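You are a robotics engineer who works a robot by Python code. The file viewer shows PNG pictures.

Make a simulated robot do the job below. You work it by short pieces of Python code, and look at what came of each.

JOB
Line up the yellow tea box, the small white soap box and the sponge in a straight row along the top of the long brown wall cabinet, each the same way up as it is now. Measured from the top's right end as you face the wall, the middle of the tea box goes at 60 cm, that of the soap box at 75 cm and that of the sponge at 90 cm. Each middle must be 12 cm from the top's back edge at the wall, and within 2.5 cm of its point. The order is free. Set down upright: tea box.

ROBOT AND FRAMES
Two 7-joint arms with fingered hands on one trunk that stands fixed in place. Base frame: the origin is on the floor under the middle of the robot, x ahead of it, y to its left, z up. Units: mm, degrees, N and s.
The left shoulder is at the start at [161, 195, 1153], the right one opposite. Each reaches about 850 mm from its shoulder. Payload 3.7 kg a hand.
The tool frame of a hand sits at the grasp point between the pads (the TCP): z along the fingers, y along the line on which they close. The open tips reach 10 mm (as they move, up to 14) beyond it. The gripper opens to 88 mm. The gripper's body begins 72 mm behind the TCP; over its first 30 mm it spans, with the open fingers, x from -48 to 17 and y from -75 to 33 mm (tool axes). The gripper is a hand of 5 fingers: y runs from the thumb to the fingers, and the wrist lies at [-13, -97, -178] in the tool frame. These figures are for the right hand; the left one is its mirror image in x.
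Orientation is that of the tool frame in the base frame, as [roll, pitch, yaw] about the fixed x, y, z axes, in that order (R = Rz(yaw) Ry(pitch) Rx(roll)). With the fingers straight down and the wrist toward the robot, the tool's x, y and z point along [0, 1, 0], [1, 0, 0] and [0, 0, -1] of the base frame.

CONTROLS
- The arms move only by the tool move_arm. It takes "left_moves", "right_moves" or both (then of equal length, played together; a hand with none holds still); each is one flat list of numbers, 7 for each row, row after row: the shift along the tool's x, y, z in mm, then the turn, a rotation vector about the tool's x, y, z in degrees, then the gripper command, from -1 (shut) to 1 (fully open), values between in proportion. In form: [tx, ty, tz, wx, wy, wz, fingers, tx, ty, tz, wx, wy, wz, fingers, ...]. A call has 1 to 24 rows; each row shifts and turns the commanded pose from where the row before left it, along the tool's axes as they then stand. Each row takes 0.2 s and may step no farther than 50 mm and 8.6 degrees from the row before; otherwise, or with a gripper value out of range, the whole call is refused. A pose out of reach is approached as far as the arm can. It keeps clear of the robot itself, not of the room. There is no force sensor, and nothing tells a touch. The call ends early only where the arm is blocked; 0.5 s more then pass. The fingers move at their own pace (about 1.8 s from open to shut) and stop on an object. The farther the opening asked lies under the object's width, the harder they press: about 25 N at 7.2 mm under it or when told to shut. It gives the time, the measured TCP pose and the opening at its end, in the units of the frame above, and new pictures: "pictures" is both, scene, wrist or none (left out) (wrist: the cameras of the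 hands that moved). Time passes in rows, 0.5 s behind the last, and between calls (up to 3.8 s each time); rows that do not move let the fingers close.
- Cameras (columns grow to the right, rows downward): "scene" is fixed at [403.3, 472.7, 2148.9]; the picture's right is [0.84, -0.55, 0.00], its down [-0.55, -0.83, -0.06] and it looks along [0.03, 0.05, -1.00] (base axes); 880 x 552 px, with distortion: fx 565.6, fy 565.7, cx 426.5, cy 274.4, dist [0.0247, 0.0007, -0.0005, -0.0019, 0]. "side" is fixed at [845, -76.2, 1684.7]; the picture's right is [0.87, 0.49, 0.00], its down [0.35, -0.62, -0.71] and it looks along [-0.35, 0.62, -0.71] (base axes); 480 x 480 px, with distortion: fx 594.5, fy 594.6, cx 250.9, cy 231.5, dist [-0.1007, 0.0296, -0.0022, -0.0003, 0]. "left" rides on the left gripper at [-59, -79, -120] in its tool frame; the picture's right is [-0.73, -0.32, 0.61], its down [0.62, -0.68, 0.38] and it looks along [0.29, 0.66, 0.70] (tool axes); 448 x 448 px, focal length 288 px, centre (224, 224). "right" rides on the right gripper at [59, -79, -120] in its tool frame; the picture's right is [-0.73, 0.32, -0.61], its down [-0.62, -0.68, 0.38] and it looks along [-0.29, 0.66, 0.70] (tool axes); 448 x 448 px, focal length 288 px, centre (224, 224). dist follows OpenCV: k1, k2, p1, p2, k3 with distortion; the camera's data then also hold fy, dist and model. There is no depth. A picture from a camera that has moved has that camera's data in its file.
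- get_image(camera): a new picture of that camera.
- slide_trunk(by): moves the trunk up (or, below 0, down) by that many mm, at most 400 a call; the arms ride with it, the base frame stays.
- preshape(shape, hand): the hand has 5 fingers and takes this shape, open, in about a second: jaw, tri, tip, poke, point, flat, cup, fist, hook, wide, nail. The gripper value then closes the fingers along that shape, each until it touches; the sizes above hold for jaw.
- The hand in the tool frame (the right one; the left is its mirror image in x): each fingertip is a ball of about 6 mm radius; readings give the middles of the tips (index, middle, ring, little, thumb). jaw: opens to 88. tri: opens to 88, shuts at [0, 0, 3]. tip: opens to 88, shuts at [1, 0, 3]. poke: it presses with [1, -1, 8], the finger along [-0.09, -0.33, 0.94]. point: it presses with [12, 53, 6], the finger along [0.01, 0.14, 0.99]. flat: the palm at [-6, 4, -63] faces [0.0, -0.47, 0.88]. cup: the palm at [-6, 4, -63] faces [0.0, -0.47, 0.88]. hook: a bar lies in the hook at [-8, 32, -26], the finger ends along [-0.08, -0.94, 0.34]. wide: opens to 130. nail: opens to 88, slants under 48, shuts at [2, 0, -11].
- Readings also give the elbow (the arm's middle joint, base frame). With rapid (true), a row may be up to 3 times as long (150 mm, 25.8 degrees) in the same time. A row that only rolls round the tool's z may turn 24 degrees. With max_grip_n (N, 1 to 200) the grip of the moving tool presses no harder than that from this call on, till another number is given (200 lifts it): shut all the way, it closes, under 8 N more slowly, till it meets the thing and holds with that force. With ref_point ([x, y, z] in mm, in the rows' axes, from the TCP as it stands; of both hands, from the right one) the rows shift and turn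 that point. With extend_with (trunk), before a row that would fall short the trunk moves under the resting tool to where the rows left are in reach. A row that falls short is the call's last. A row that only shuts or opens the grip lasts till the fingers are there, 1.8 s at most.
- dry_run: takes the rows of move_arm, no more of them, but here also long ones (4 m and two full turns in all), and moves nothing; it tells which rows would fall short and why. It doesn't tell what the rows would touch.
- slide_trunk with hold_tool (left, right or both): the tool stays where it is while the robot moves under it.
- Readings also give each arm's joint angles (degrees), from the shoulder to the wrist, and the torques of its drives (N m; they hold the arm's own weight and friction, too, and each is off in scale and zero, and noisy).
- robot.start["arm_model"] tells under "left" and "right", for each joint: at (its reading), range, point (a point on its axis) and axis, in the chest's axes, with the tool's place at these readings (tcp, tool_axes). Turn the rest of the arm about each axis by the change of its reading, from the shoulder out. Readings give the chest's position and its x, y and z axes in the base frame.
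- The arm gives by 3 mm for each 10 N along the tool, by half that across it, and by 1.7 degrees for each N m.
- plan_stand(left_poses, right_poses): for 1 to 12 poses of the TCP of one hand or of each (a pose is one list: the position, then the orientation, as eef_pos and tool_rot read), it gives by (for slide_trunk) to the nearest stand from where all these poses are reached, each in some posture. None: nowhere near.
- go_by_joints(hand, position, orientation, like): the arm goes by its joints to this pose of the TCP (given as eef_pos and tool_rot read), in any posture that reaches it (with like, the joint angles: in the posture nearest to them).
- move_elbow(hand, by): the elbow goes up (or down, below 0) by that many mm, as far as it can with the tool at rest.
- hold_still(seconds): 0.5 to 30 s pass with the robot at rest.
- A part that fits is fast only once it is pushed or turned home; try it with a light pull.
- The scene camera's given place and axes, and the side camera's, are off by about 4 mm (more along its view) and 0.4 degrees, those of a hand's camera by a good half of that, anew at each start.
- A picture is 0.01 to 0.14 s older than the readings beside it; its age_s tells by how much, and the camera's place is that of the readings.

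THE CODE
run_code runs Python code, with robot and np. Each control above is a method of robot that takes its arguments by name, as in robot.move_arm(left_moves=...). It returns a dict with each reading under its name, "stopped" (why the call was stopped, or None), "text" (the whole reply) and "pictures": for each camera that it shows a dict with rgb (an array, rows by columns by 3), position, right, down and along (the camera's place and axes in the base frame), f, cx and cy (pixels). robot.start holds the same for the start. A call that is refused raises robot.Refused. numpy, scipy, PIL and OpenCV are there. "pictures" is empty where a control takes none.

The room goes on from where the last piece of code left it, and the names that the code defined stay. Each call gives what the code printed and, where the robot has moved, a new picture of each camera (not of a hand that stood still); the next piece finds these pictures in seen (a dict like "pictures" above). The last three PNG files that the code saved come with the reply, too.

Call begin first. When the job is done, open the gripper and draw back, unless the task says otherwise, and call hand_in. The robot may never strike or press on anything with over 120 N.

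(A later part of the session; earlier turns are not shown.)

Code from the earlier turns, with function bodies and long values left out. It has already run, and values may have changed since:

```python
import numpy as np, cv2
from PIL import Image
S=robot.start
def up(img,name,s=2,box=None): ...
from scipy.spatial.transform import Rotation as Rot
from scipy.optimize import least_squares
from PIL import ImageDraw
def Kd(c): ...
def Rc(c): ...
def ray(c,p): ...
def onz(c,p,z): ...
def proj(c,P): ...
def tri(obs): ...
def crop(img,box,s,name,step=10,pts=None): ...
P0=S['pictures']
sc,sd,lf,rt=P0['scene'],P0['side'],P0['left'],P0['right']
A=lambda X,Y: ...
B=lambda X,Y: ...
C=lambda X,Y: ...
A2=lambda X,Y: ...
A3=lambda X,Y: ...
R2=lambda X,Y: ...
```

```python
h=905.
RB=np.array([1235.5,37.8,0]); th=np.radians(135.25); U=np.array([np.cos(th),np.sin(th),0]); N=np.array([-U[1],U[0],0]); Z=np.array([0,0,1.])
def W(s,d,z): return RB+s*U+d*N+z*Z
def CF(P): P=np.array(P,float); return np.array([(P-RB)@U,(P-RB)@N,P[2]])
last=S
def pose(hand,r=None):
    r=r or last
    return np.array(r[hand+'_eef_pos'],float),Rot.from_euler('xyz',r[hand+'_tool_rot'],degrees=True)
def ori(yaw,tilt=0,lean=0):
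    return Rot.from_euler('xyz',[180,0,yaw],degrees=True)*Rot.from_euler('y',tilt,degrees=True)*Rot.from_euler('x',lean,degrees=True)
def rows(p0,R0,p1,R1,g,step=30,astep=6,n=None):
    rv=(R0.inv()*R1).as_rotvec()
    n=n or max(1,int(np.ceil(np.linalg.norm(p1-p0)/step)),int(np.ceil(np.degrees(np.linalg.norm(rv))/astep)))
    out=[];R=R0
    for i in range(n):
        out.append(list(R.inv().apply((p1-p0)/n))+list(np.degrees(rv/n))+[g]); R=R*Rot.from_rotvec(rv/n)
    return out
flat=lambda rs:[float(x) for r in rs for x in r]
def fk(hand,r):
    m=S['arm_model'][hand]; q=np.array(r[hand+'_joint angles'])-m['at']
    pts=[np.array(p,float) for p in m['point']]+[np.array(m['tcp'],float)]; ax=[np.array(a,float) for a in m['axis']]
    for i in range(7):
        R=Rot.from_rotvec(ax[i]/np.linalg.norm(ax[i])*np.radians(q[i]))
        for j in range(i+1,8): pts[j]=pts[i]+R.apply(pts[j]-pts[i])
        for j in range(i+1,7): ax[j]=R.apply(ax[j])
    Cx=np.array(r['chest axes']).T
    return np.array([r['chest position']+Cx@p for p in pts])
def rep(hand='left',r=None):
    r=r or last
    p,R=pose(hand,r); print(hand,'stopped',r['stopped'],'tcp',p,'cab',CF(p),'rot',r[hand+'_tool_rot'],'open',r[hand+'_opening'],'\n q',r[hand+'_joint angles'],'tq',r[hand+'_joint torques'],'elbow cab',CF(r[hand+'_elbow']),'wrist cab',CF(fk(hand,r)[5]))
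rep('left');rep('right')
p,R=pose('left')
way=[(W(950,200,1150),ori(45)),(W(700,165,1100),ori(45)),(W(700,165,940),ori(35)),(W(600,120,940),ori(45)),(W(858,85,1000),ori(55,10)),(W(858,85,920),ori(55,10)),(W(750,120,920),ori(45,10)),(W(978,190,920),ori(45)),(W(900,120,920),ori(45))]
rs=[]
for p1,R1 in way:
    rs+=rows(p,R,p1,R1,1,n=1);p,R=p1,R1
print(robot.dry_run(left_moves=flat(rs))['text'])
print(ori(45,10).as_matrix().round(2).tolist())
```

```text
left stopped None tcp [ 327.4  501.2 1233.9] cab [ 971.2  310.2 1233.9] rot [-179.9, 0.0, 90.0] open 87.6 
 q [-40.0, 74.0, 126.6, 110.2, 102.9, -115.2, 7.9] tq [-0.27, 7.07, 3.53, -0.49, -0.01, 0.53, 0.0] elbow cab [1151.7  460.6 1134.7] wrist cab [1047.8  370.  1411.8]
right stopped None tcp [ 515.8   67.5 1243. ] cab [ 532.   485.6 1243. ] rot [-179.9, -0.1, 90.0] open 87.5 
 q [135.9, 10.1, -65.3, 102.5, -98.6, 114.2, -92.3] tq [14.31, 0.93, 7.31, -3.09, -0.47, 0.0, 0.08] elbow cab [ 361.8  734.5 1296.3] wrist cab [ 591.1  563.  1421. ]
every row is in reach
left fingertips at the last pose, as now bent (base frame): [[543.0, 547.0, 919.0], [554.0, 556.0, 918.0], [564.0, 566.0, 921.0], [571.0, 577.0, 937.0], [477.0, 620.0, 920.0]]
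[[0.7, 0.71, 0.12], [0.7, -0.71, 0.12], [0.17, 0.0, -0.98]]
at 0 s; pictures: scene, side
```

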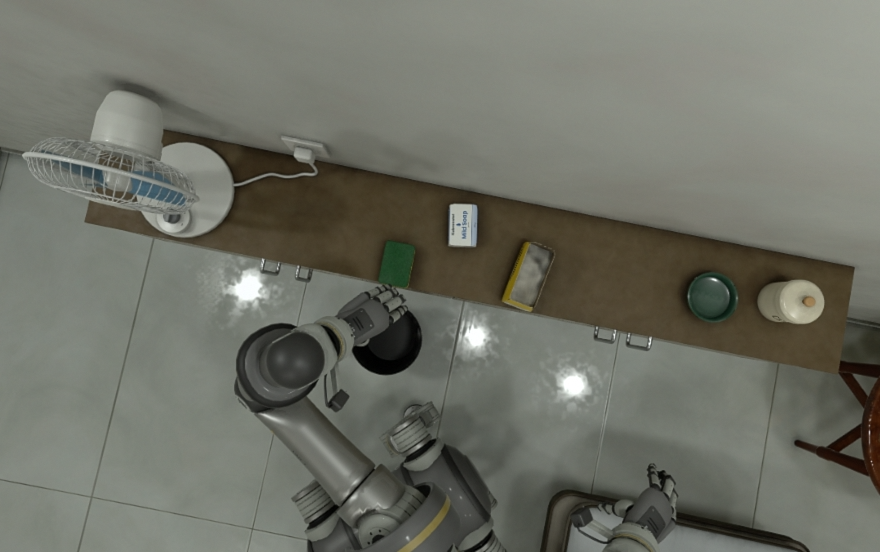

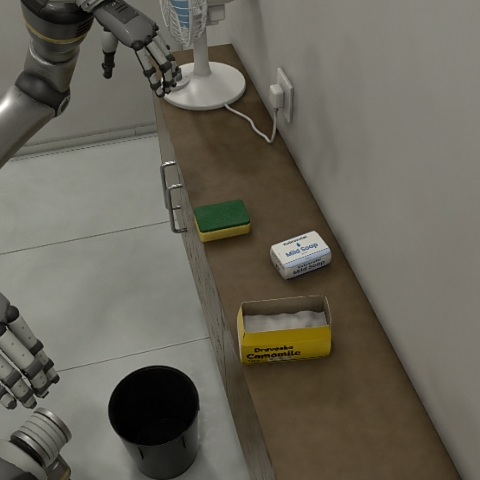

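```python
views=[S]
def go(p1,R1,g,hand='left',step=30,astep=6,pics='both',tail=0,**kw):
    global last
    p,R=pose(hand)
    rs=rows(p,R,np.array(p1,float),R1,g,step,astep)+[[0]*6+[g]]*tail
    assert len(rs)<=24,len(rs)
    last=robot.move_arm(**{hand+'_moves':flat(rs)},pictures=pics,**kw); rep(hand)
    return last
r=go(W(930,230,1130),ori(45),1,astep=4,tail=2); views.append(r)
print(r['text'])
```

```text
left stopped None tcp [ 413.3  530.4 1129.7] cab [ 930.7  229.  1129.7] rot [179.8, 0.0, 44.9] open 87.6 
 q [-40.6, 75.9, 98.1, 93.9, 116.1, -101.0, -44.7] tq [2.69, 7.38, 6.17, 1.05, 0.3, 0.46, 0.03] elbow cab [1142.2  445.4 1129.2] wrist cab [1027.6  215.9 1306.7]
clock: 3.0
left_eef_pos: [413.3, 530.4, 1129.7]
left_tool_rot: [179.8, 0.0, 44.9]
left_opening: 87.6
left_shape: jaw
left_fingertips: [[-5.2, 49.1, 2.0], [8.9, 49.8, 2.8], [23.0, 50.5, -0.4], [35.1, 47.7, -15.4], [0.1, -49.7, 0.7]]
left_joint angles: [-40.6, 75.9, 98.1, 93.9, 116.1, -101.0, -44.7]
left_joint torques: [2.69, 7.38, 6.17, 1.05, 0.3, 0.46, 0.03]
left_elbow: [110.7, 525.6, 1129.2]
right_eef_pos: [515.6, 67.4, 1243.2]
right_tool_rot: [-179.9, -0.1, 90.0]
right_opening: 87.5
right_shape: jaw
right_fingertips: [[5.1, 48.6, 1.9], [-9.1, 50.6, 1.8], [-23.0, 50.0, 0.5], [-36.4, 48.1, -16.0], [1.2, -50.1, 1.1]]
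right_joint angles: [135.9, 10.1, -65.3, 102.5, -98.6, 114.2, -92.3]
right_joint torques: [14.19, 0.9, 6.89, -2.9, -0.45, -0.09, -0.01]
right_elbow: [459.1, -227.9, 1299.6]
left joints allow a turn about the tool's z of: [30.0, -120.0]
trunk travel left (down, up): [-175.0, 240.0]
chest position: [142.7, -0.3, 1160.2]
chest axes: [[0.9276, 0.0, -0.3735], [0.0, 1.0, 0.0001], [0.3735, -0.0001, 0.9276]]
at 3 s; pictures: scene, left, side
```

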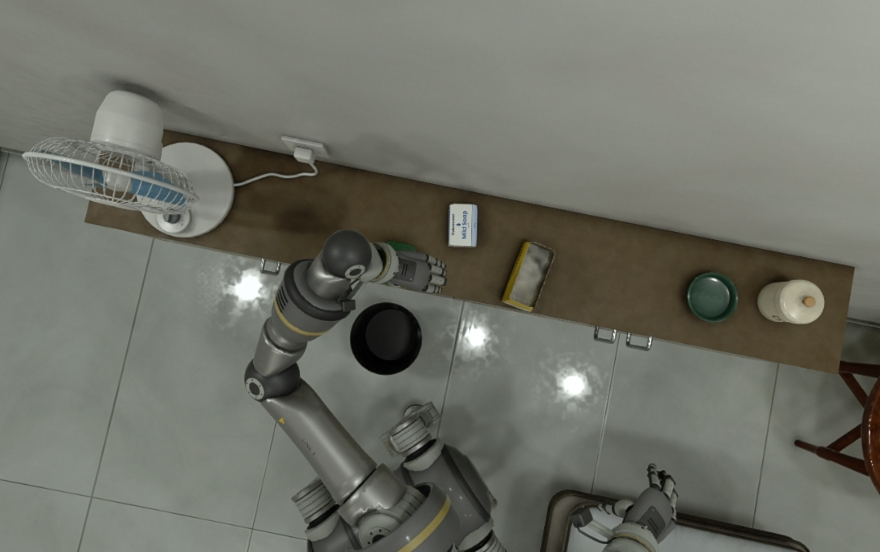

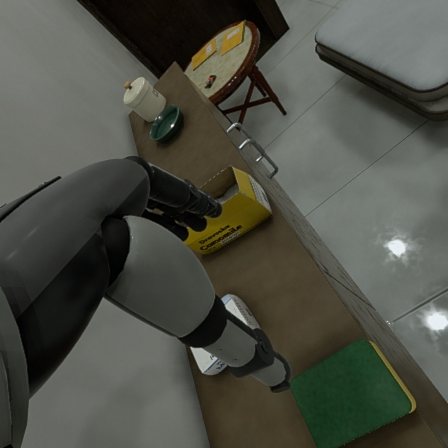

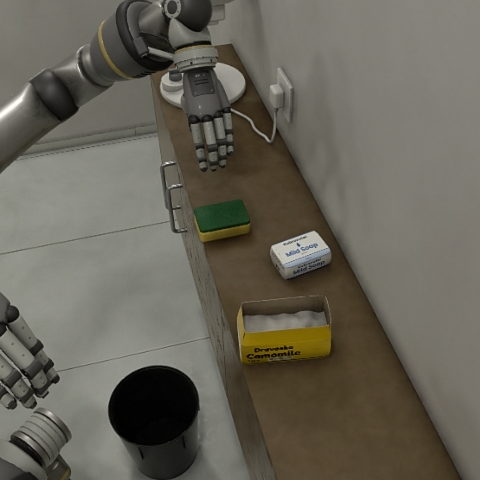

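```python
r=go(W(800,130,1090),ori(45),1,astep=4,tail=2); views.append(r)
up(r['pictures']['left']['rgb'],'a.png',2.5)
r=go(W(640,140,1090),ori(45),1,astep=4,tail=2); views.append(r)
up(r['pictures']['left']['rgb'],'b.png',2.5)
```

```text
left stopped None tcp [ 575.1  506.  1089.8] cab [ 798.6  132.4 1089.8] rot [179.8, 0.0, 44.9] open 87.6 
 q [-44.5, 97.3, 83.2, 76.5, 117.5, -82.6, -49.1] tq [8.81, 6.21, 6.7, 0.49, 0.37, 0.43, -0.01] elbow cab [1054.3  363.7 1179.7] wrist cab [ 894.9  117.5 1266.8]
left stopped None tcp [ 684.4  391.1 1089.8] cab [ 640.1  137.1 1089.8] rot [-179.6, 0.3, 45.5] open 87.6 
 q [-50.4, 115.9, 83.8, 72.5, 116.2, -72.2, -37.2] tq [14.17, 3.61, 6.97, 0.02, 0.37, 0.52, -0.03] elbow cab [ 957.   326.3 1204.8] wrist cab [ 734.9  124.2 1267.2]
at 6 s; pictures: scene, left, side, a.png, b.png
```

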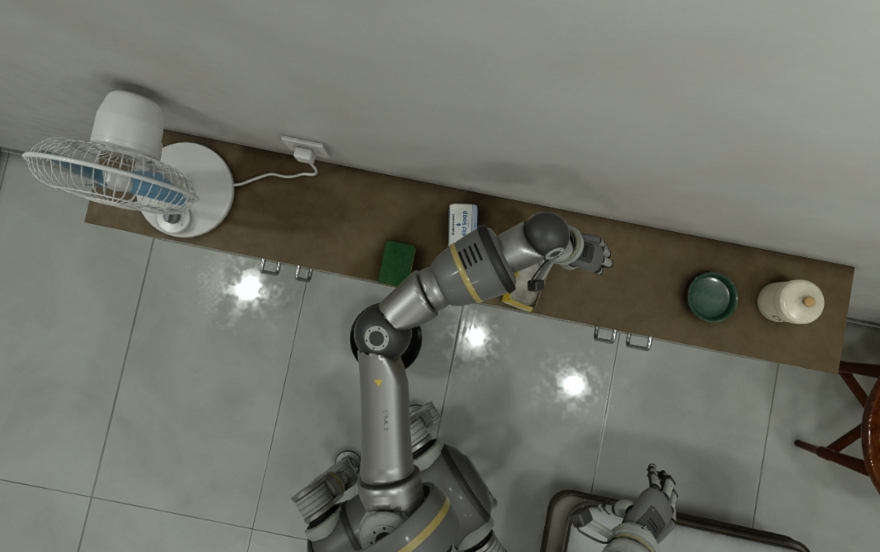

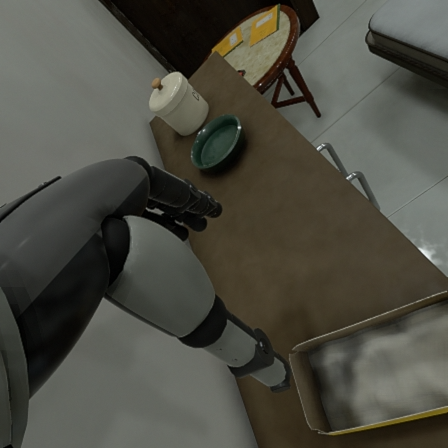

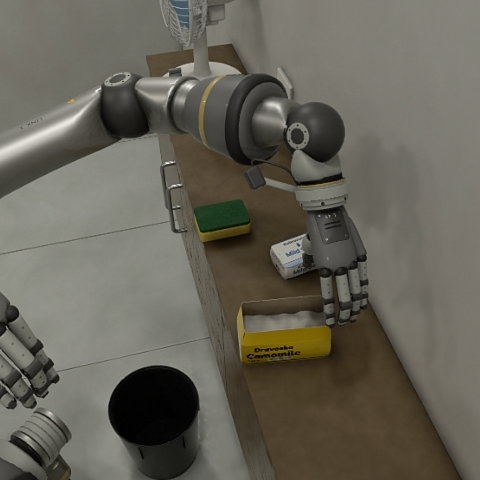

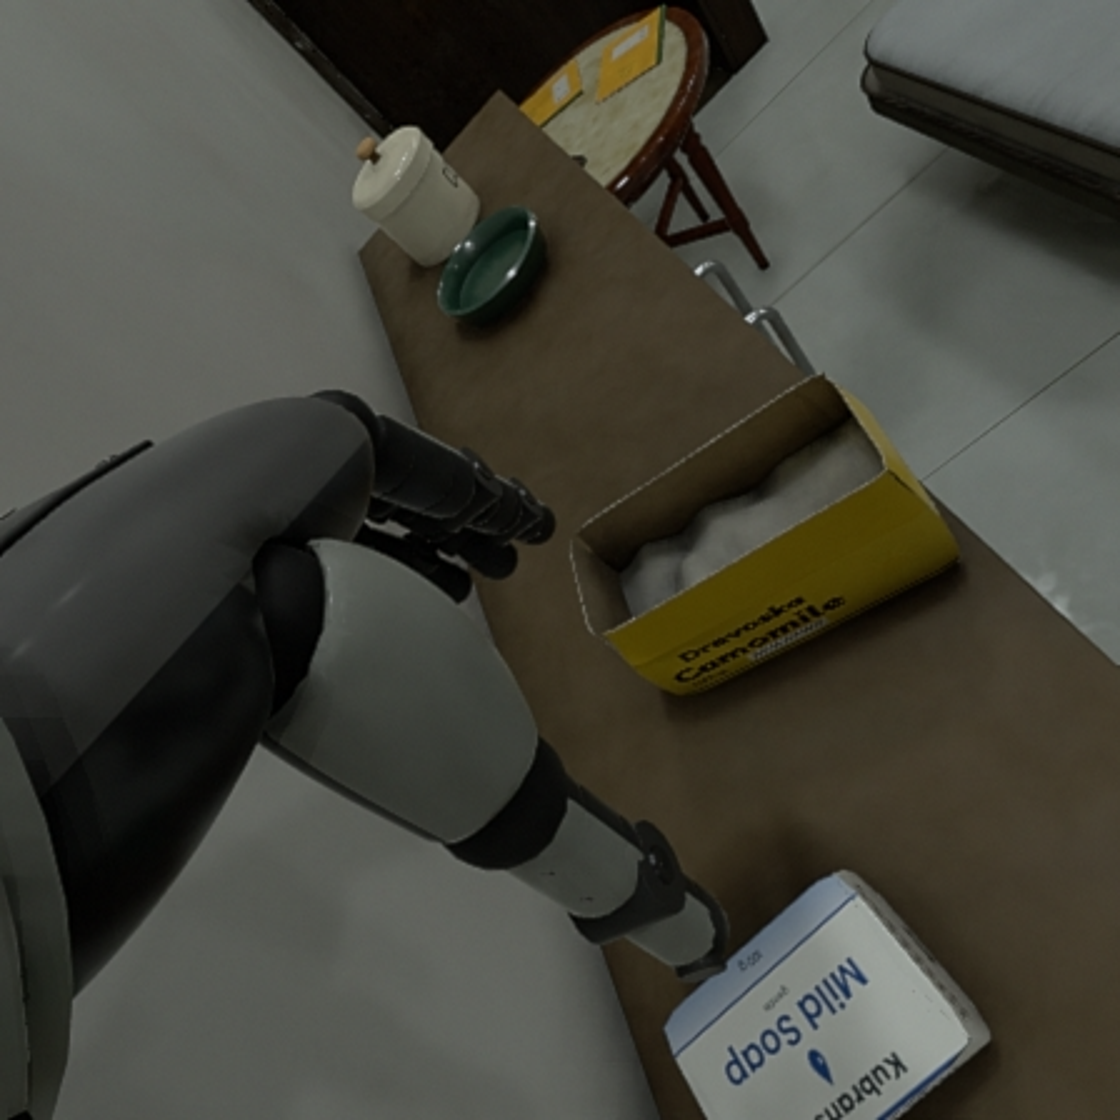

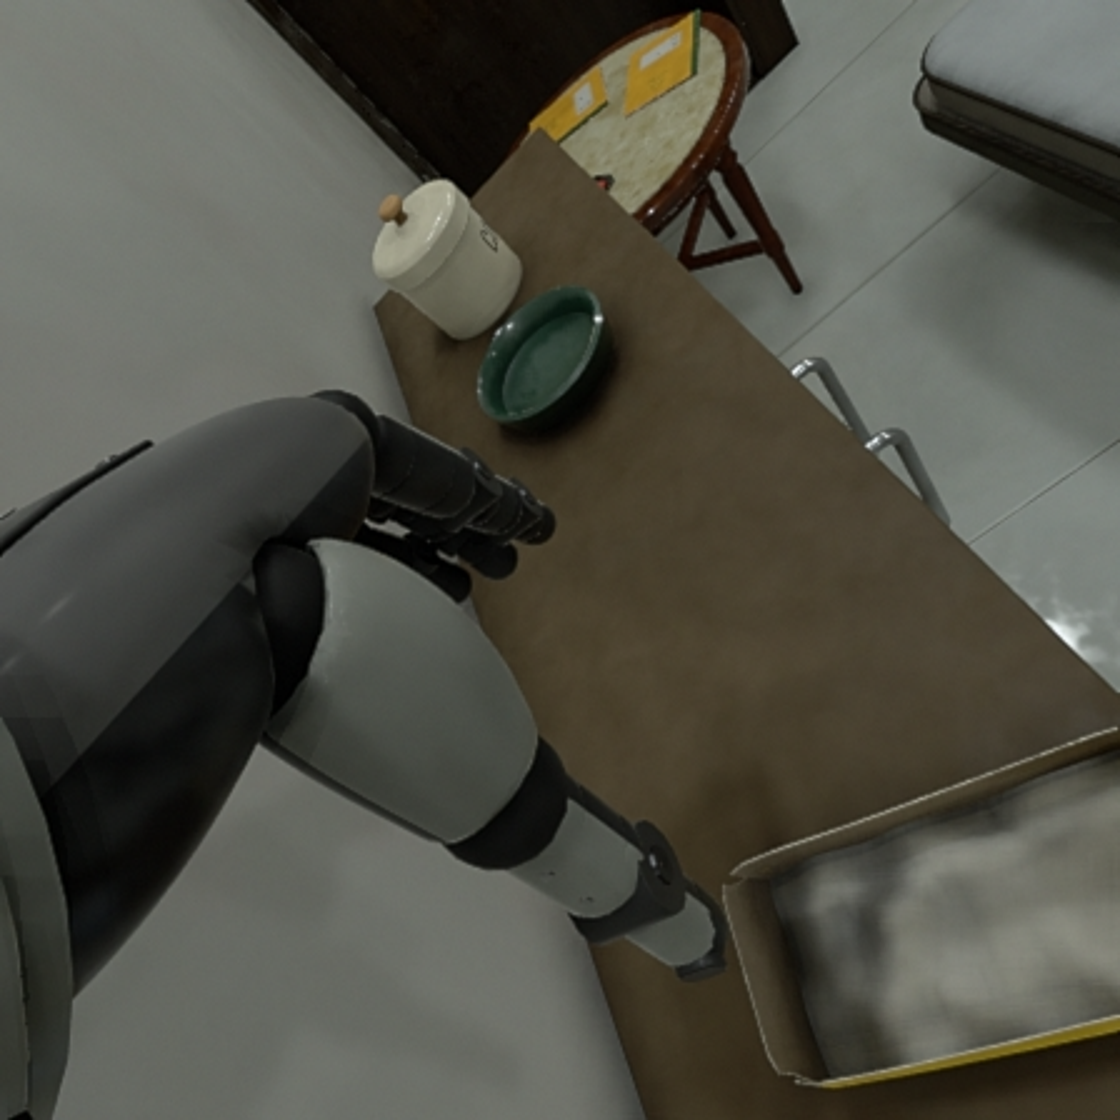

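```python
D=lambda X,Y:(X/2.5-.5,Y/2.5-.5)
cams={'sc':('scene',sc),'sd':('side',sd),'rt':('right',rt),'l0':('left',lf),'l1':('left',views[1]['pictures']['left']),'l2':('left',views[2]['pictures']['left']),'l3':('left',views[3]['pictures']['left'])}
pts={'drop':[('sc',A(655,277)),('sd',B(711,358)),('l0',C(163,636)),('l2',D(820,1063))],
'tFL':[('sc',A(1012,790)),('sd',B(372,712)),('l0',C(545,228)),('l2',D(885,470))],
'tFR':[('sc',A(1178,855)),('sd',B(388,882)),('l0',C(598,85)),('l2',D(823,374))],
'tBL':[('sc',A(1158,402)),('sd',B(870,662)),('l0',C(233,212)),('l2',D(598,636)),('l3',D(795,1082))],
'tBR':[('sc',A(1333,465)),('sd',B(903,842)),('l0',C(290,87)),('l2',D(572,534)),('l3',D(726,878))],
'knob':[('sc',A2(908,397)),('rt',R2(1180,402)),('l2',D(367,149)),('l3',D(390,208))],
'sBR':[('sc',A(355,427)),('sd',B(425,218)),('l0',C(253,883))],
'sFR':[('sc',A(295,722)),('sd',B(125,280)),('l0',C(525,948))],
'sFL':[('sc',A(90,682)),('sd',B(78,137)),('l0',C(485,1175))]}
corn=[('RB','sc',A2(1224,155)),('RB','l2',D(358,253)),('RB','l3',D(374,306)),('RF','sc',A2(1108,906)),('RF','l2',D(499,90)),('RF','l3',D(540,127)),('LF','sc',A3(72,560)),('LB','sd',D(579,110))]
edges=[('b','sc',A3(470,97)),('b','sc',A(1470,192)),('b','sc',A(600,27)),('f','sc',A(0,657)),('f','sc',A(1470,950)),
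('b','rt',R2(0,80)),('b','rt',R2(1055,378)),('f','rt',R2(0,687)),('f','rt',R2(1240,758)),('e','rt',R2(1228,505)),('e','rt',R2(1300,712)),
('b','l0',C(245,0)),('b','l0',C(0,812)),('f','l0',C(735,5)),('f','l0',C(575,870)),
('b','sd',D(1157,1198)),('b','sd',B(765,0)),('f','sd',B(30,0)),('f','sd',B(385,1130)),
('b','l2',D(658,1118)),('b','l2',D(495,645)),('f','l2',D(1118,663)),('f','l2',D(700,277)),
('b','l3',D(646,1118)),('b','l3',D(495,650)),('f','l3',D(1118,692)),('f','l3',D(780,361))]
kinds=['scene','side','left','right']
def adj(c,e):
    R=Rc(c); R2_=Rot.from_rotvec(np.radians(e[3:])).as_matrix()@R
    d=dict(c); d['position']=np.array(c['position'])+R.T@e[:3]; d['right'],d['down'],d['along']=R2_; return d
names=list(pts)
x0=np.r_[np.zeros(24),[1235.5,37.8,135.25,905,236,1670],np.concatenate([tri([(cams[k][1],p) for k,p in pts[n]])[0] for n in names])]
def res(x):
    cs={k:adj(c,x[6*kinds.index(kd):6*kinds.index(kd)+6]) for k,(kd,c) in cams.items()}
    bx,by,t,hh,dd,L=x[24:30]; u=np.array([np.cos(np.radians(t)),np.sin(np.radians(t)),0]);n=np.array([-u[1],u[0],0]);o=np.array([bx,by,hh])
    out=[]
    for i,sg in enumerate([(3,3,5,.3,.3,.3)]*2+[(1.8,1.8,2.5,.18,.18,.18)]*2): out+=list(x[6*i:6*i+6]/sg)
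    for i,nm in enumerate(names):
        for k,p in pts[nm]: out+=list((proj(cs[k],x[30+3*i:33+3*i])[0]-p)/(0.4 if nm=='drop' else 0.9))
    cc={'RB':o,'RF':o+dd*n,'LF':o+dd*n+L*u,'LB':o+L*u}
    for nm,k,p in corn: out+=list((proj(cs[k],cc[nm])[0]-p)/0.6)
    for e,k,p in edges:
        X=onz(cs[k],p,hh); s,d=(X-o)@u,(X-o)@n
        Y={'b':o+s*u,'f':o+s*u+dd*n,'e':o+d*n}[e]; dr=n if e=='e' else u
        a,b=proj(cs[k],[Y,Y+dr]); tt=(b-a)/np.linalg.norm(b-a); w=np.array(p)-a
        out.append((tt[0]*w[1]-tt[1]*w[0])/0.7)
    return np.array(out)
so=least_squares(res,x0,loss='soft_l1'); x=so.x
np.set_printoptions(precision=2,suppress=True)
cov=np.linalg.inv(so.jac.T@so.jac)
print(x[:24].reshape(4,6)); print(x[24:30],np.sqrt(np.diag(cov))[24:30]); print(so.fun[24:].round(1))
err={k:x[6*i:6*i+6] for i,k in enumerate(kinds)}
RB=np.array([x[24],x[25],0]); th=np.radians(x[26]); U=np.array([np.cos(th),np.sin(th),0]); N=np.array([-U[1],U[0],0]); h=x[27]
for i,nm in enumerate(names): print(nm,CF(x[30+3*i:33+3*i]))
```

```text
[[ 1.82  0.78  1.66 -0.05 -0.13 -0.13]
 [ 0.24  0.16  4.72 -0.03  0.06  0.  ]
 [ 0.78  1.09 -0.14  0.1  -0.14  0.07]
 [ 1.49 -1.07 -0.87 -0.36 -0.29 -0.03]]
[1238.72   33.61  135.12  905.08  236.39 1668.65] [3.53 2.62 0.12 3.03 1.23 7.15]
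[-0.   0.5 -0.2  0.2  0.6 -0.4 -0.3  0.4  0.4  0.4  0.4  0.2 -0.9  0.1
  0.4 -0.1  0.2  0.4  0.8 -0.2  0.2  0.2  0.2 -0.1  0.2  0.1 -1.2  0.4
  0.1  0.6  0.5 -0.4 -1.1  0.4 -0.5  0.5  0.4 -0.9 -0.3  0.9 -0.1  0.6
  0.1 -1.8 -0.1 -0.2  0.1  0.1 -0.4  0.1  0.3 -0.1  0.  -0.2  0.  -0.2
  0.3 -0.  -0.1 -0.1 -0.1  0.  -0.  -0.1  0.   0.3 -0.2  0.3 -0.5  0.1
  0.  -0.  -0.  -0.  -0.1  1.  -0.3 -0.2 -0.2  0.1 -0.5 -0.9  0.   0.1
 -0.1 -0.1 -0.3 -0.4 -2.2 -0.4  0.4 -0.1 -0.4  0.1 -0.2 -0.1  0.7  0.6
  0.8  0.8 -1.2  0.2 -0.  -0.4  0.   1.2 -0.  -1.1 -0.1  0.6 -3.1  1.3
  0.4]
drop [867.26  84.31 939.99]
tFL [735.35 219.72 984.03]
tFR [684.58 228.91 985.14]
tBL [715.43  98.48 986.01]
tBR [662.53 107.65 986.17]
knob [ 152.42  109.12 1010.26]
sBR [948.59 146.9  937.45]
sFR [948.8  239.4  935.46]
sFL [1012.23  240.62  936.45]
at 6 s; pictures: none, as the robot has not moved
```

```python
cs={k:adj(c,err[kd]) for k,(kd,c) in cams.items()}
for nm,k,p in [('bFL','l0',C(632,361)),('bFR','l0',C(693,212)),('bBL','l0',C(305,322)),('bFL','l2',D(960,557)),('bBL','l2',D(680,697)),('bFR','sd',B(372,1075)),('bBR','sd',B(900,1022)),('bFL','sc',A(958,815))]:
    print(nm,k,CF(onz(cs[k],p,h)))
for nm,ob in [('foldFL',[('l0',C(598,285)),('sd',B(342,790))]),('foldFR',[('l0',C(657,140)),('sd',B(368,965))])]:
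    X,e=tri([(cs[k],p) for k,p in ob]);print(nm,CF(X),e)
for p in [(590,130),(790,132),(780,432),(583,428)]: print('soap',CF(onz(cs['sc'],A(*p),938)))
for p in [(152,382),(355,427),(295,722),(90,682)]: print('sponge',CF(onz(cs['sc'],A(*p),936)))
def boxpts(s,d,ang,L,Wd,z0,z1):
    a=np.radians(ang); l=np.sin(a)*U+np.cos(a)*N; w=np.cos(a)*U-np.sin(a)*N
    return np.array([W(s,d,z)+i*L/2*l+j*Wd/2*w for z in (z0,z1) for i,j in [(1,1),(1,-1),(-1,-1),(-1,1)]])
def overlay(c,boxes,box,s,name,extra=None):
    im=Image.fromarray(c['rgb']).crop(box); im=im.resize((int(im.width*s),int(im.height*s)),Image.BICUBIC); dr=ImageDraw.Draw(im)
    T=lambda P:(proj(c,P)-box[:2]+.5)*s
    for b in boxes:
        q=T(b)
        for i in range(4):
            for a_,b_ in [(i,(i+1)%4),(4+i,4+(i+1)%4),(i,i+4)]: dr.line([*q[a_],*q[b_]],fill='red')
    if extra is not None:
        for q in T(extra): dr.ellipse([q[0]-3,q[1]-3,q[0]+3,q[1]+3],fill='cyan')
    im.save(name)
bx=[boxpts(699.5,163.7,9.8,133,64,h,h+55),boxpts(862,85.5,-9,90,60,h,h+34),boxpts(980.5,193.5,0,95,64,h,h+31)]
overlay(cs['sd'],bx,(180,185,350,375),6,'a.png'); overlay(cs['l2'],bx,(200,120,448,448),4,'b.png'); overlay(cs['l0'],bx,(215,115,365,360),5,'c.png')
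```

```text
bFL l0 [740.34 223.72 905.08]
bFR l0 [681.33 234.72 905.08]
bBL l0 [714.69  84.04 905.08]
bFL l2 [739.54 225.6  905.08]
bBL l2 [715.19  89.96 905.08]
bFR sd [683.32 235.3  905.08]
bBR sd [661.52 100.97 905.08]
bFL sc [740.19 226.07 905.08]
foldFL [737.85 227.66 952.33] [0.3, 0.3]
foldFR [684.15 236.23 952.68] [0.8, 0.8]
soap [895.82  42.77 938.  ]
soap [835.22  31.14 938.  ]
soap [820.33 122.95 938.  ]
soap [879.88 133.73 938.  ]
sponge [1012.56  145.86  936.  ]
sponge [948.63 147.1  936.  ]
sponge [948.56 239.64 936.  ]
sponge [1012.48  240.06  936.  ]
at 6 s; pictures: a.png, b.png, c.png
```

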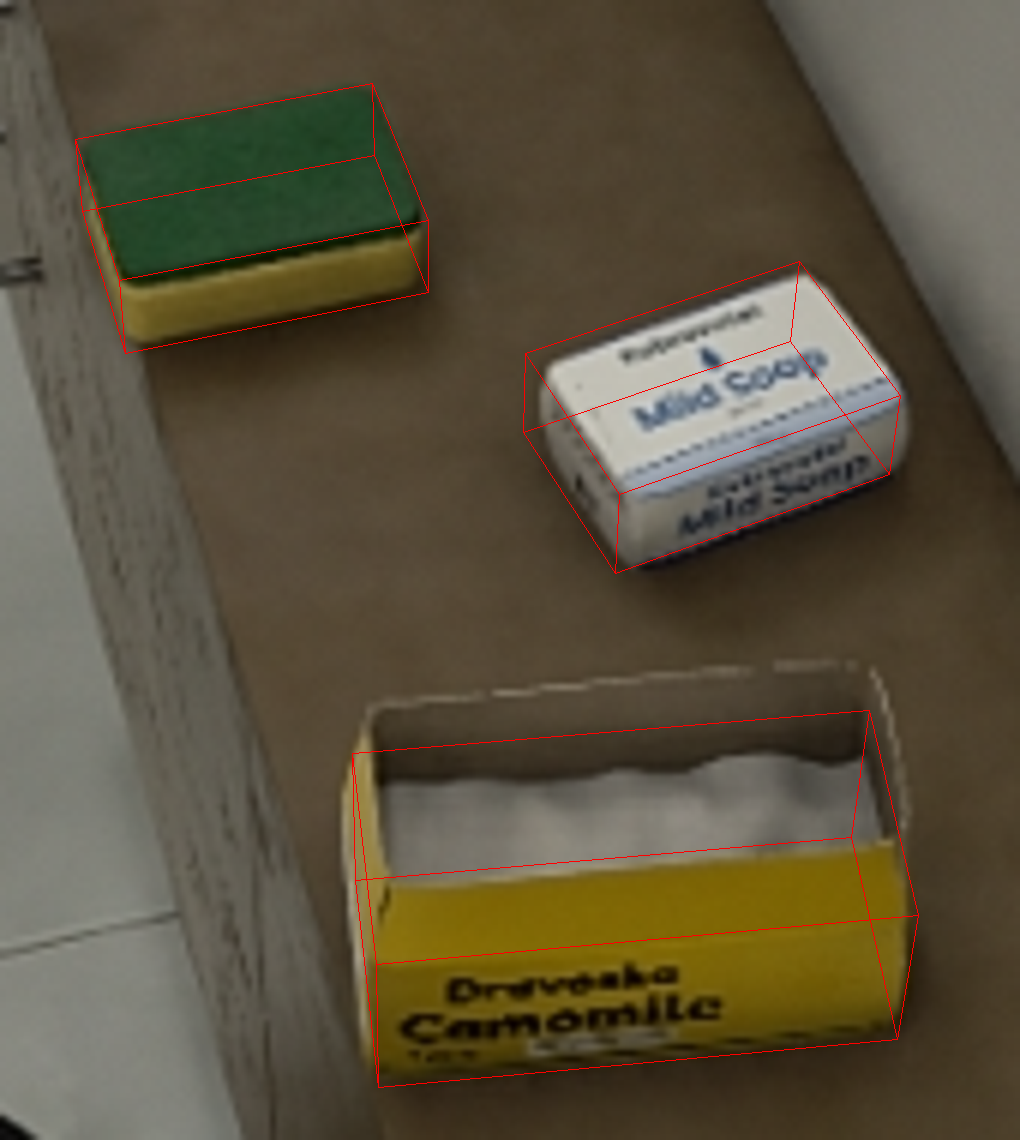

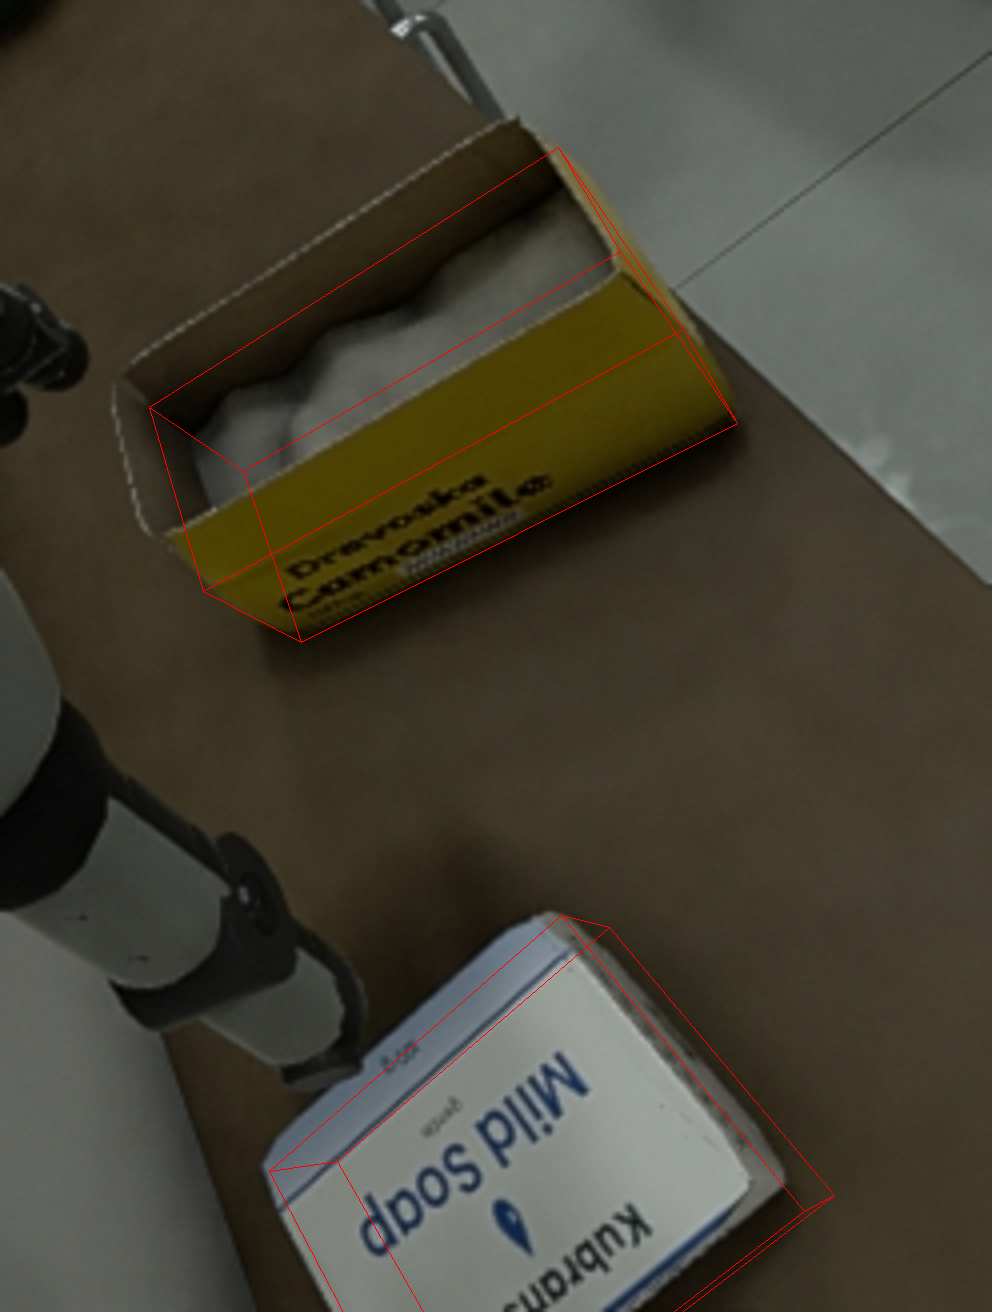

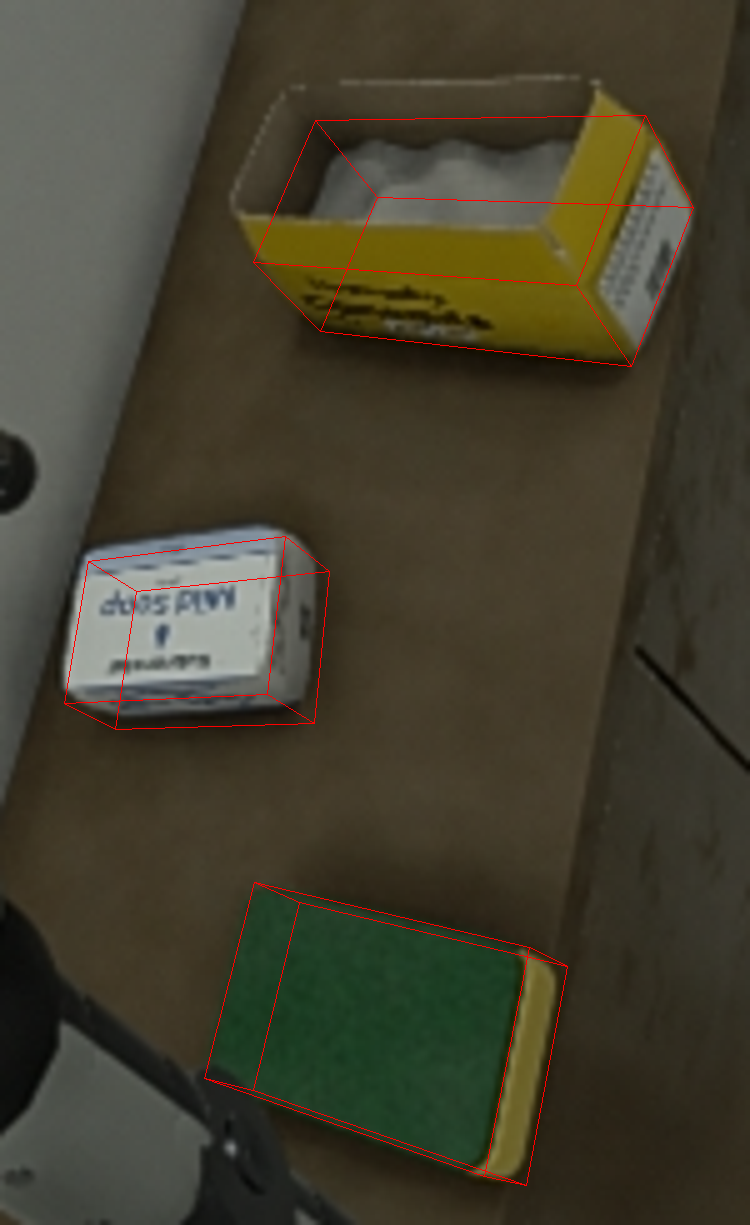

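```python
p,R=pose('right')
for pos,yaw,lean in [((660,450,1060),150,25),((660,450,1060),145,15),((660,430,1060),150,0)]:
    R1=ori(yaw,0,-lean)
    print(R1.apply([0,0,1]),R1.apply([-.29,.66,.7]),CF(W(*pos)+R1.apply([59,-79,-120])),CF(W(*pos)+R1.apply([-13,-97,-178])))
    print(robot.dry_run(right_moves=flat(rows(p,R,W(*pos),R1,1,step=30,astep=5)))['text'])
```

```text
[ 0.21  0.37 -0.91] [ 0.7   0.63 -0.36] [ 685.62  583.36 1135.37] [ 605.55  604.33 1180.33]
right hand would fall short: row 4 (row 4: the arm would meet the robot's body; short by 14.0 mm and 4.0 degrees; another posture of the arm reaches the last pose; with extend_with the robot looks for a place from which the rows are in reach)
right fingertips at the last pose, as now bent (base frame): [[472.0, 221.0, 1079.0], [485.0, 215.0, 1078.0], [496.0, 207.0, 1081.0], [503.0, 193.0, 1095.0], [431.0, 140.0, 1038.0]]
[ 0.15  0.21 -0.97] [ 0.71  0.5  -0.51] [ 699.71  565.9  1155.46] [ 623.22  585.46 1206.83]
right hand would fall short: row 4 (row 4: the arm would meet the robot's body; short by 8.0 mm and 2.0 degrees; another posture of the arm reaches the last pose; with extend_with the robot looks for a place from which the rows are in reach)
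right fingertips at the last pose, as now bent (base frame): [[477.0, 221.0, 1070.0], [489.0, 214.0, 1070.0], [500.0, 205.0, 1073.0], [507.0, 193.0, 1088.0], [426.0, 140.0, 1046.0]]
[ 0.  0. -1.] [ 0.58  0.43 -0.7 ] [ 696.74  521.5  1180.  ] [ 622.53  520.41 1238.  ]
every row is in reach
right fingertips at the last pose, as now bent (base frame): [[488.0, 238.0, 1058.0], [500.0, 232.0, 1057.0], [512.0, 225.0, 1060.0], [523.0, 217.0, 1076.0], [443.0, 149.0, 1059.0]]
at 6 s; pictures: scene, side
```

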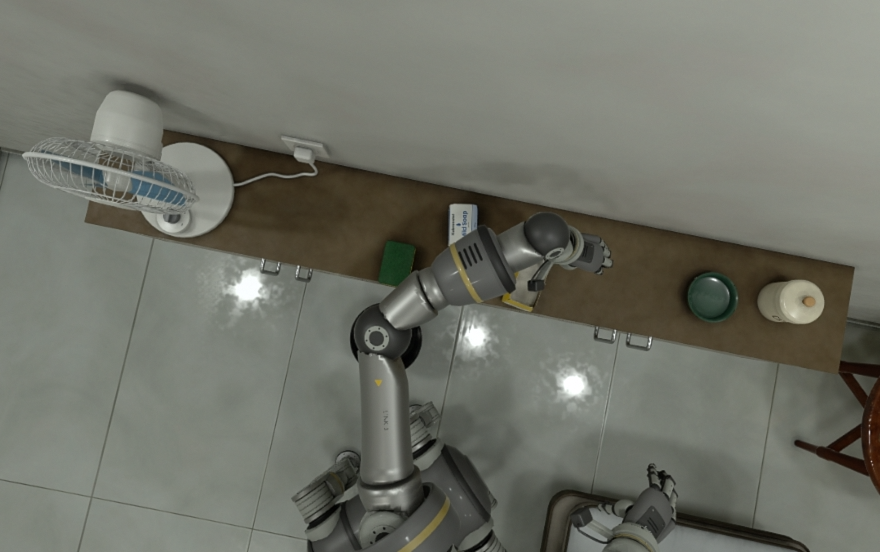

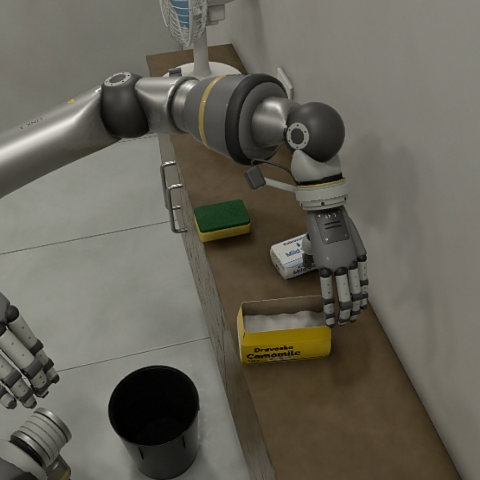

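```python
p,R=pose('right')
for pos,yaw,lean in [((610,400,1000),145,20),((620,400,980),150,15),((600,420,980),150,10)]:
    R1=ori(yaw,0,-lean); Rm=ori(yaw-20)
    print(R1.apply([-.29,.66,.7]),CF(W(*pos)+R1.apply([59,-79,-120])),CF(W(*pos)+R1.apply([-13,-97,-178])))
    pm=W(pos[0]-20,pos[1],1060)
    print(robot.dry_run(right_moves=flat(rows(p,R,pm,Rm,1,step=30,astep=5)+rows(pm,Rm,W(*pos),R1,1,step=30,astep=5)))['text'])
```

```text
[ 0.73  0.54 -0.43] [ 648.35  523.69 1085.74] [ 571.11  547.55 1134.09]
every row is in reach
right fingertips at the last pose, as now bent (base frame): [[547.0, 220.0, 1015.0], [559.0, 213.0, 1014.0], [570.0, 204.0, 1017.0], [577.0, 191.0, 1031.0], [498.0, 140.0, 982.0]]
[ 0.66  0.56 -0.51] [ 649.45  518.92 1075.46] [ 571.55  531.74 1126.83]
every row is in reach
right fingertips at the last pose, as now bent (base frame): [[537.0, 230.0, 990.0], [550.0, 224.0, 990.0], [562.0, 216.0, 993.0], [570.0, 205.0, 1008.0], [494.0, 144.0, 966.0]]
[ 0.64  0.52 -0.57] [ 631.7   530.48 1084.46] [ 554.97  538.86 1138.45]
every row is in reach
right fingertips at the last pose, as now bent (base frame): [[537.0, 202.0, 986.0], [550.0, 196.0, 985.0], [562.0, 189.0, 988.0], [571.0, 178.0, 1004.0], [493.0, 115.0, 970.0]]
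at 6 s; pictures: scene, side
```

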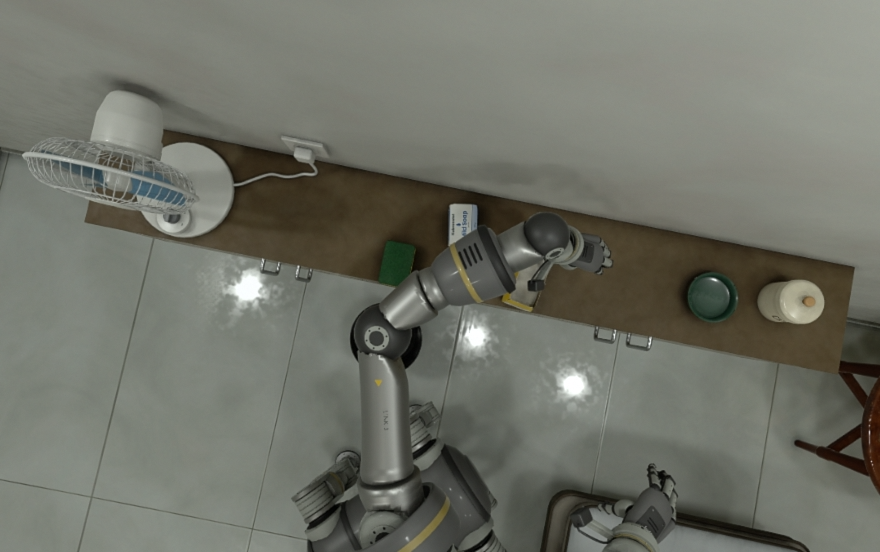

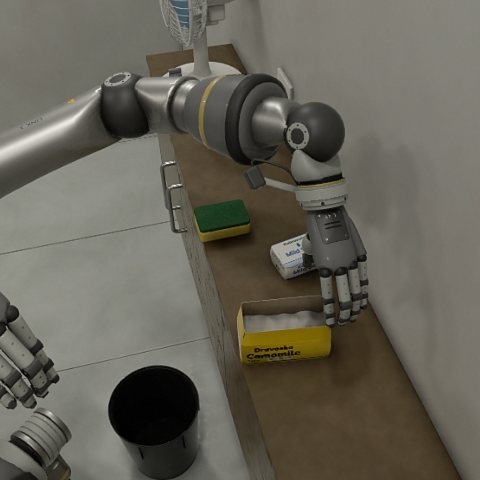

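```python
go(W(590,400,1060),ori(125),1,hand='right',astep=5,pics='none')
go(W(610,400,1000),ori(145,0,-20),1,hand='right',astep=4,pics='none')
g58=58/44-1
r=go(W(699.5,160,1030),ori(35.3),g58,astep=4,tail=4)
def pic(cam):
    c=robot.get_image(camera=cam)['pictures'][cam]; return adj(c,err[cam])
cr=pic('right'); up(cr['rgb'],'a.png',2.5); print(r['left_fingertips'])
```

```text
right stopped None tcp [ 537.7  167.2 1060.4] cab [ 591.01  399.98 1060.4 ] rot [-180.0, 0.5, 125.0] open 87.5 
 q [122.6, 6.8, -85.5, 105.7, -112.0, 77.6, -112.5] tq [15.81, 0.88, 8.96, -1.21, -0.44, -0.26, 0.09] elbow cab [ 364.52  698.86 1220.  ] wrist cab [ 596.09  496.78 1237.18]
right stopped None tcp [ 524.8  180.6 1000.7] cab [ 609.61  399.58 1000.7 ] rot [160.0, -0.2, 144.9] open 87.5 
 q [110.7, 16.0, -92.1, 119.1, -142.1, 54.9, -114.3] tq [14.93, 0.17, 9.23, -0.52, -0.3, -0.32, -0.04] elbow cab [ 325.21  734.23 1142.4 ] wrist cab [ 569.23  548.31 1134.96]
left stopped None tcp [ 626.9  413.6 1029.3] cab [ 701.66  162.44 1029.3 ] rot [179.9, -0.3, 35.0] open 58.5 
 q [-48.4, 105.5, 74.4, 82.1, 123.1, -69.5, -52.4] tq [12.05, 5.15, 7.23, -0.4, 0.42, 0.32, -0.02] elbow cab [1019.33  345.96 1181.5 ] wrist cab [ 793.66  133.71 1207.45]
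[[-5.3, 35.0, 3.8], [9.2, 34.4, 3.5], [23.7, 36.0, 0.2], [34.5, 36.9, -11.2], [-0.2, -35.0, 3.3]]
at 12 s; pictures: scene, right, left, side, a.png
```

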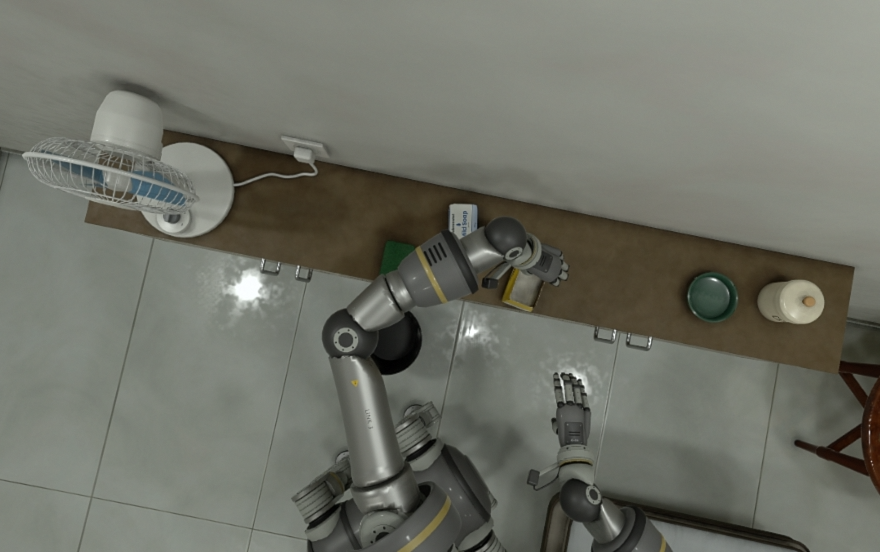

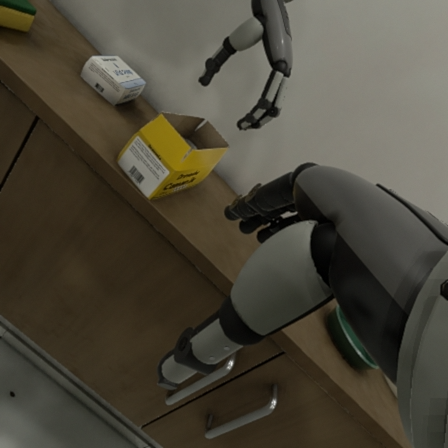

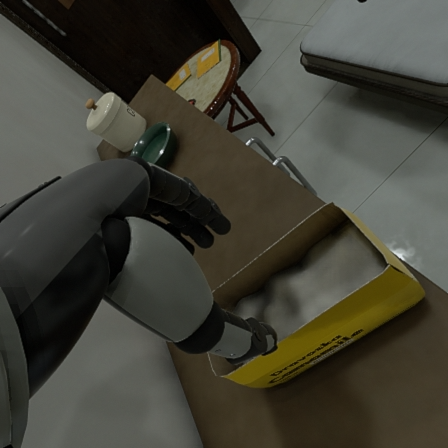

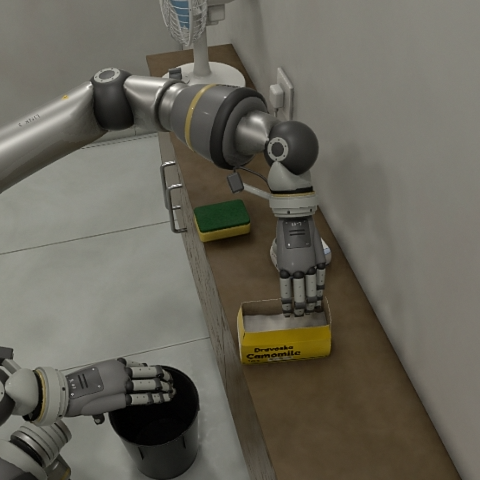

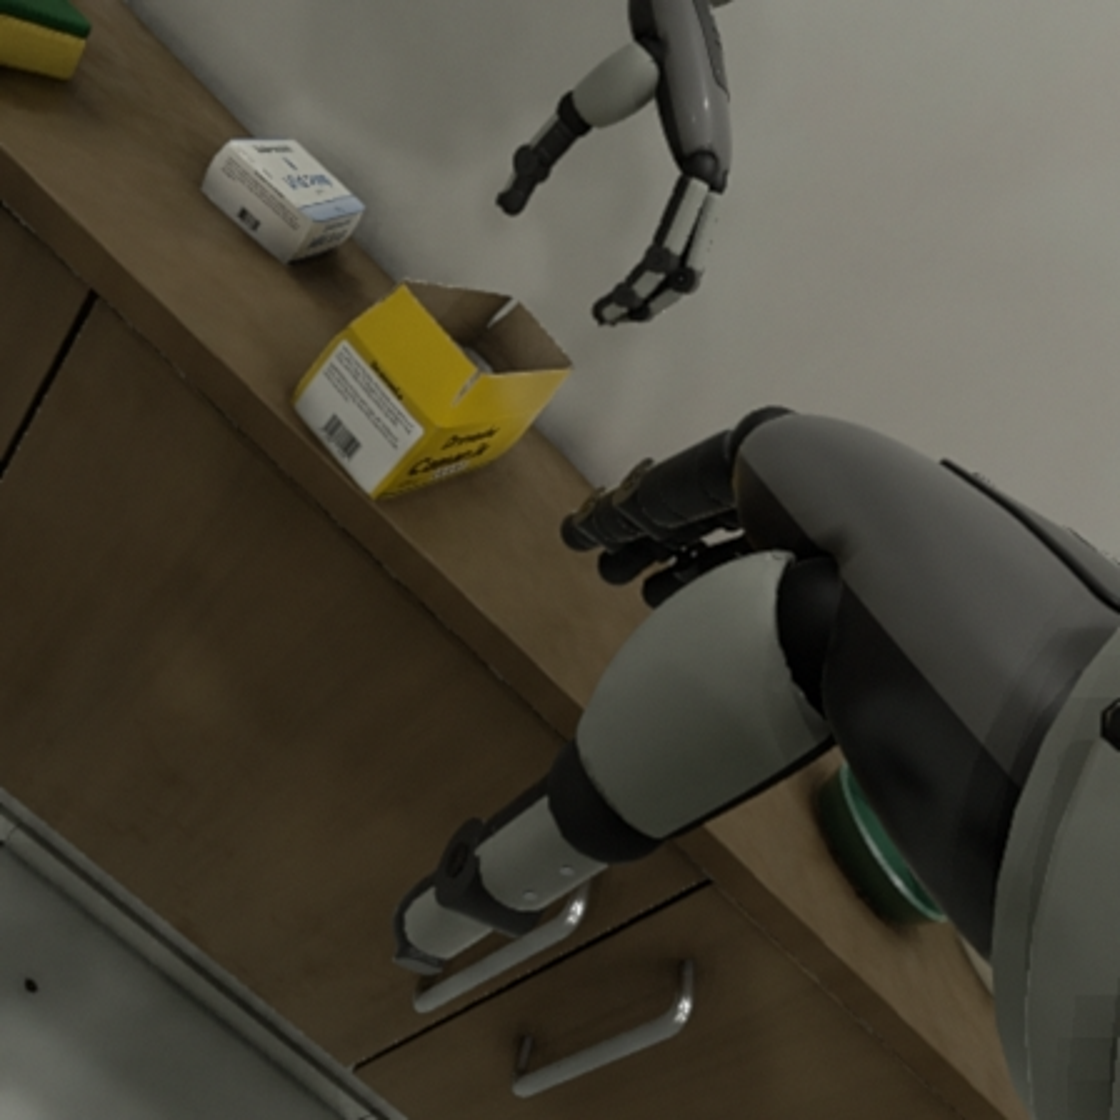

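```python
def rect(c,o,a,b,ra,rb,s,name,grid=10,marks=()):
    aa,bb=np.meshgrid(np.arange(ra[0],ra[1],1/s),np.arange(rb[0],rb[1],1/s))
    P=o+aa[...,None]*a+bb[...,None]*b
    q=proj(c,P.reshape(-1,3)).reshape(*aa.shape,2).astype(np.float32)
    im=Image.fromarray(cv2.remap(c['rgb'],q[...,0],q[...,1],cv2.INTER_CUBIC)); dr=ImageDraw.Draw(im)
    for i in range(int(np.ceil(ra[0]/grid))*grid,ra[1],grid):
        dr.text(((i-ra[0])*s-6,2),str(i),fill='red')
        for j in range(int(np.ceil(rb[0]/grid))*grid,rb[1],grid):
            X,Y=(i-ra[0])*s,(j-rb[0])*s; dr.ellipse([X-1,Y-1,X+1,Y+1],fill='red')
    for j in range(int(np.ceil(rb[0]/grid))*grid,rb[1],grid): dr.text((2,(j-rb[0])*s-5),str(j),fill='red')
    for m in marks:
        X,Y=(m[0]-ra[0])*s,(m[1]-rb[0])*s; dr.ellipse([X-4,Y-4,X+4,Y+4],outline='cyan',width=2)
    im.save(name)
p,R=pose('left'); M=R.as_matrix()
rect(cr,p-4*M[:,0],M[:,1],M[:,2],(-90,90),(-130,30),6,'a.png',marks=[(35,3.8),(-35,3.3)])
crop(cr['rgb'],(70,40,250,210),6,'b.png')
```

```text
at 12 s; pictures: a.png, b.png
```

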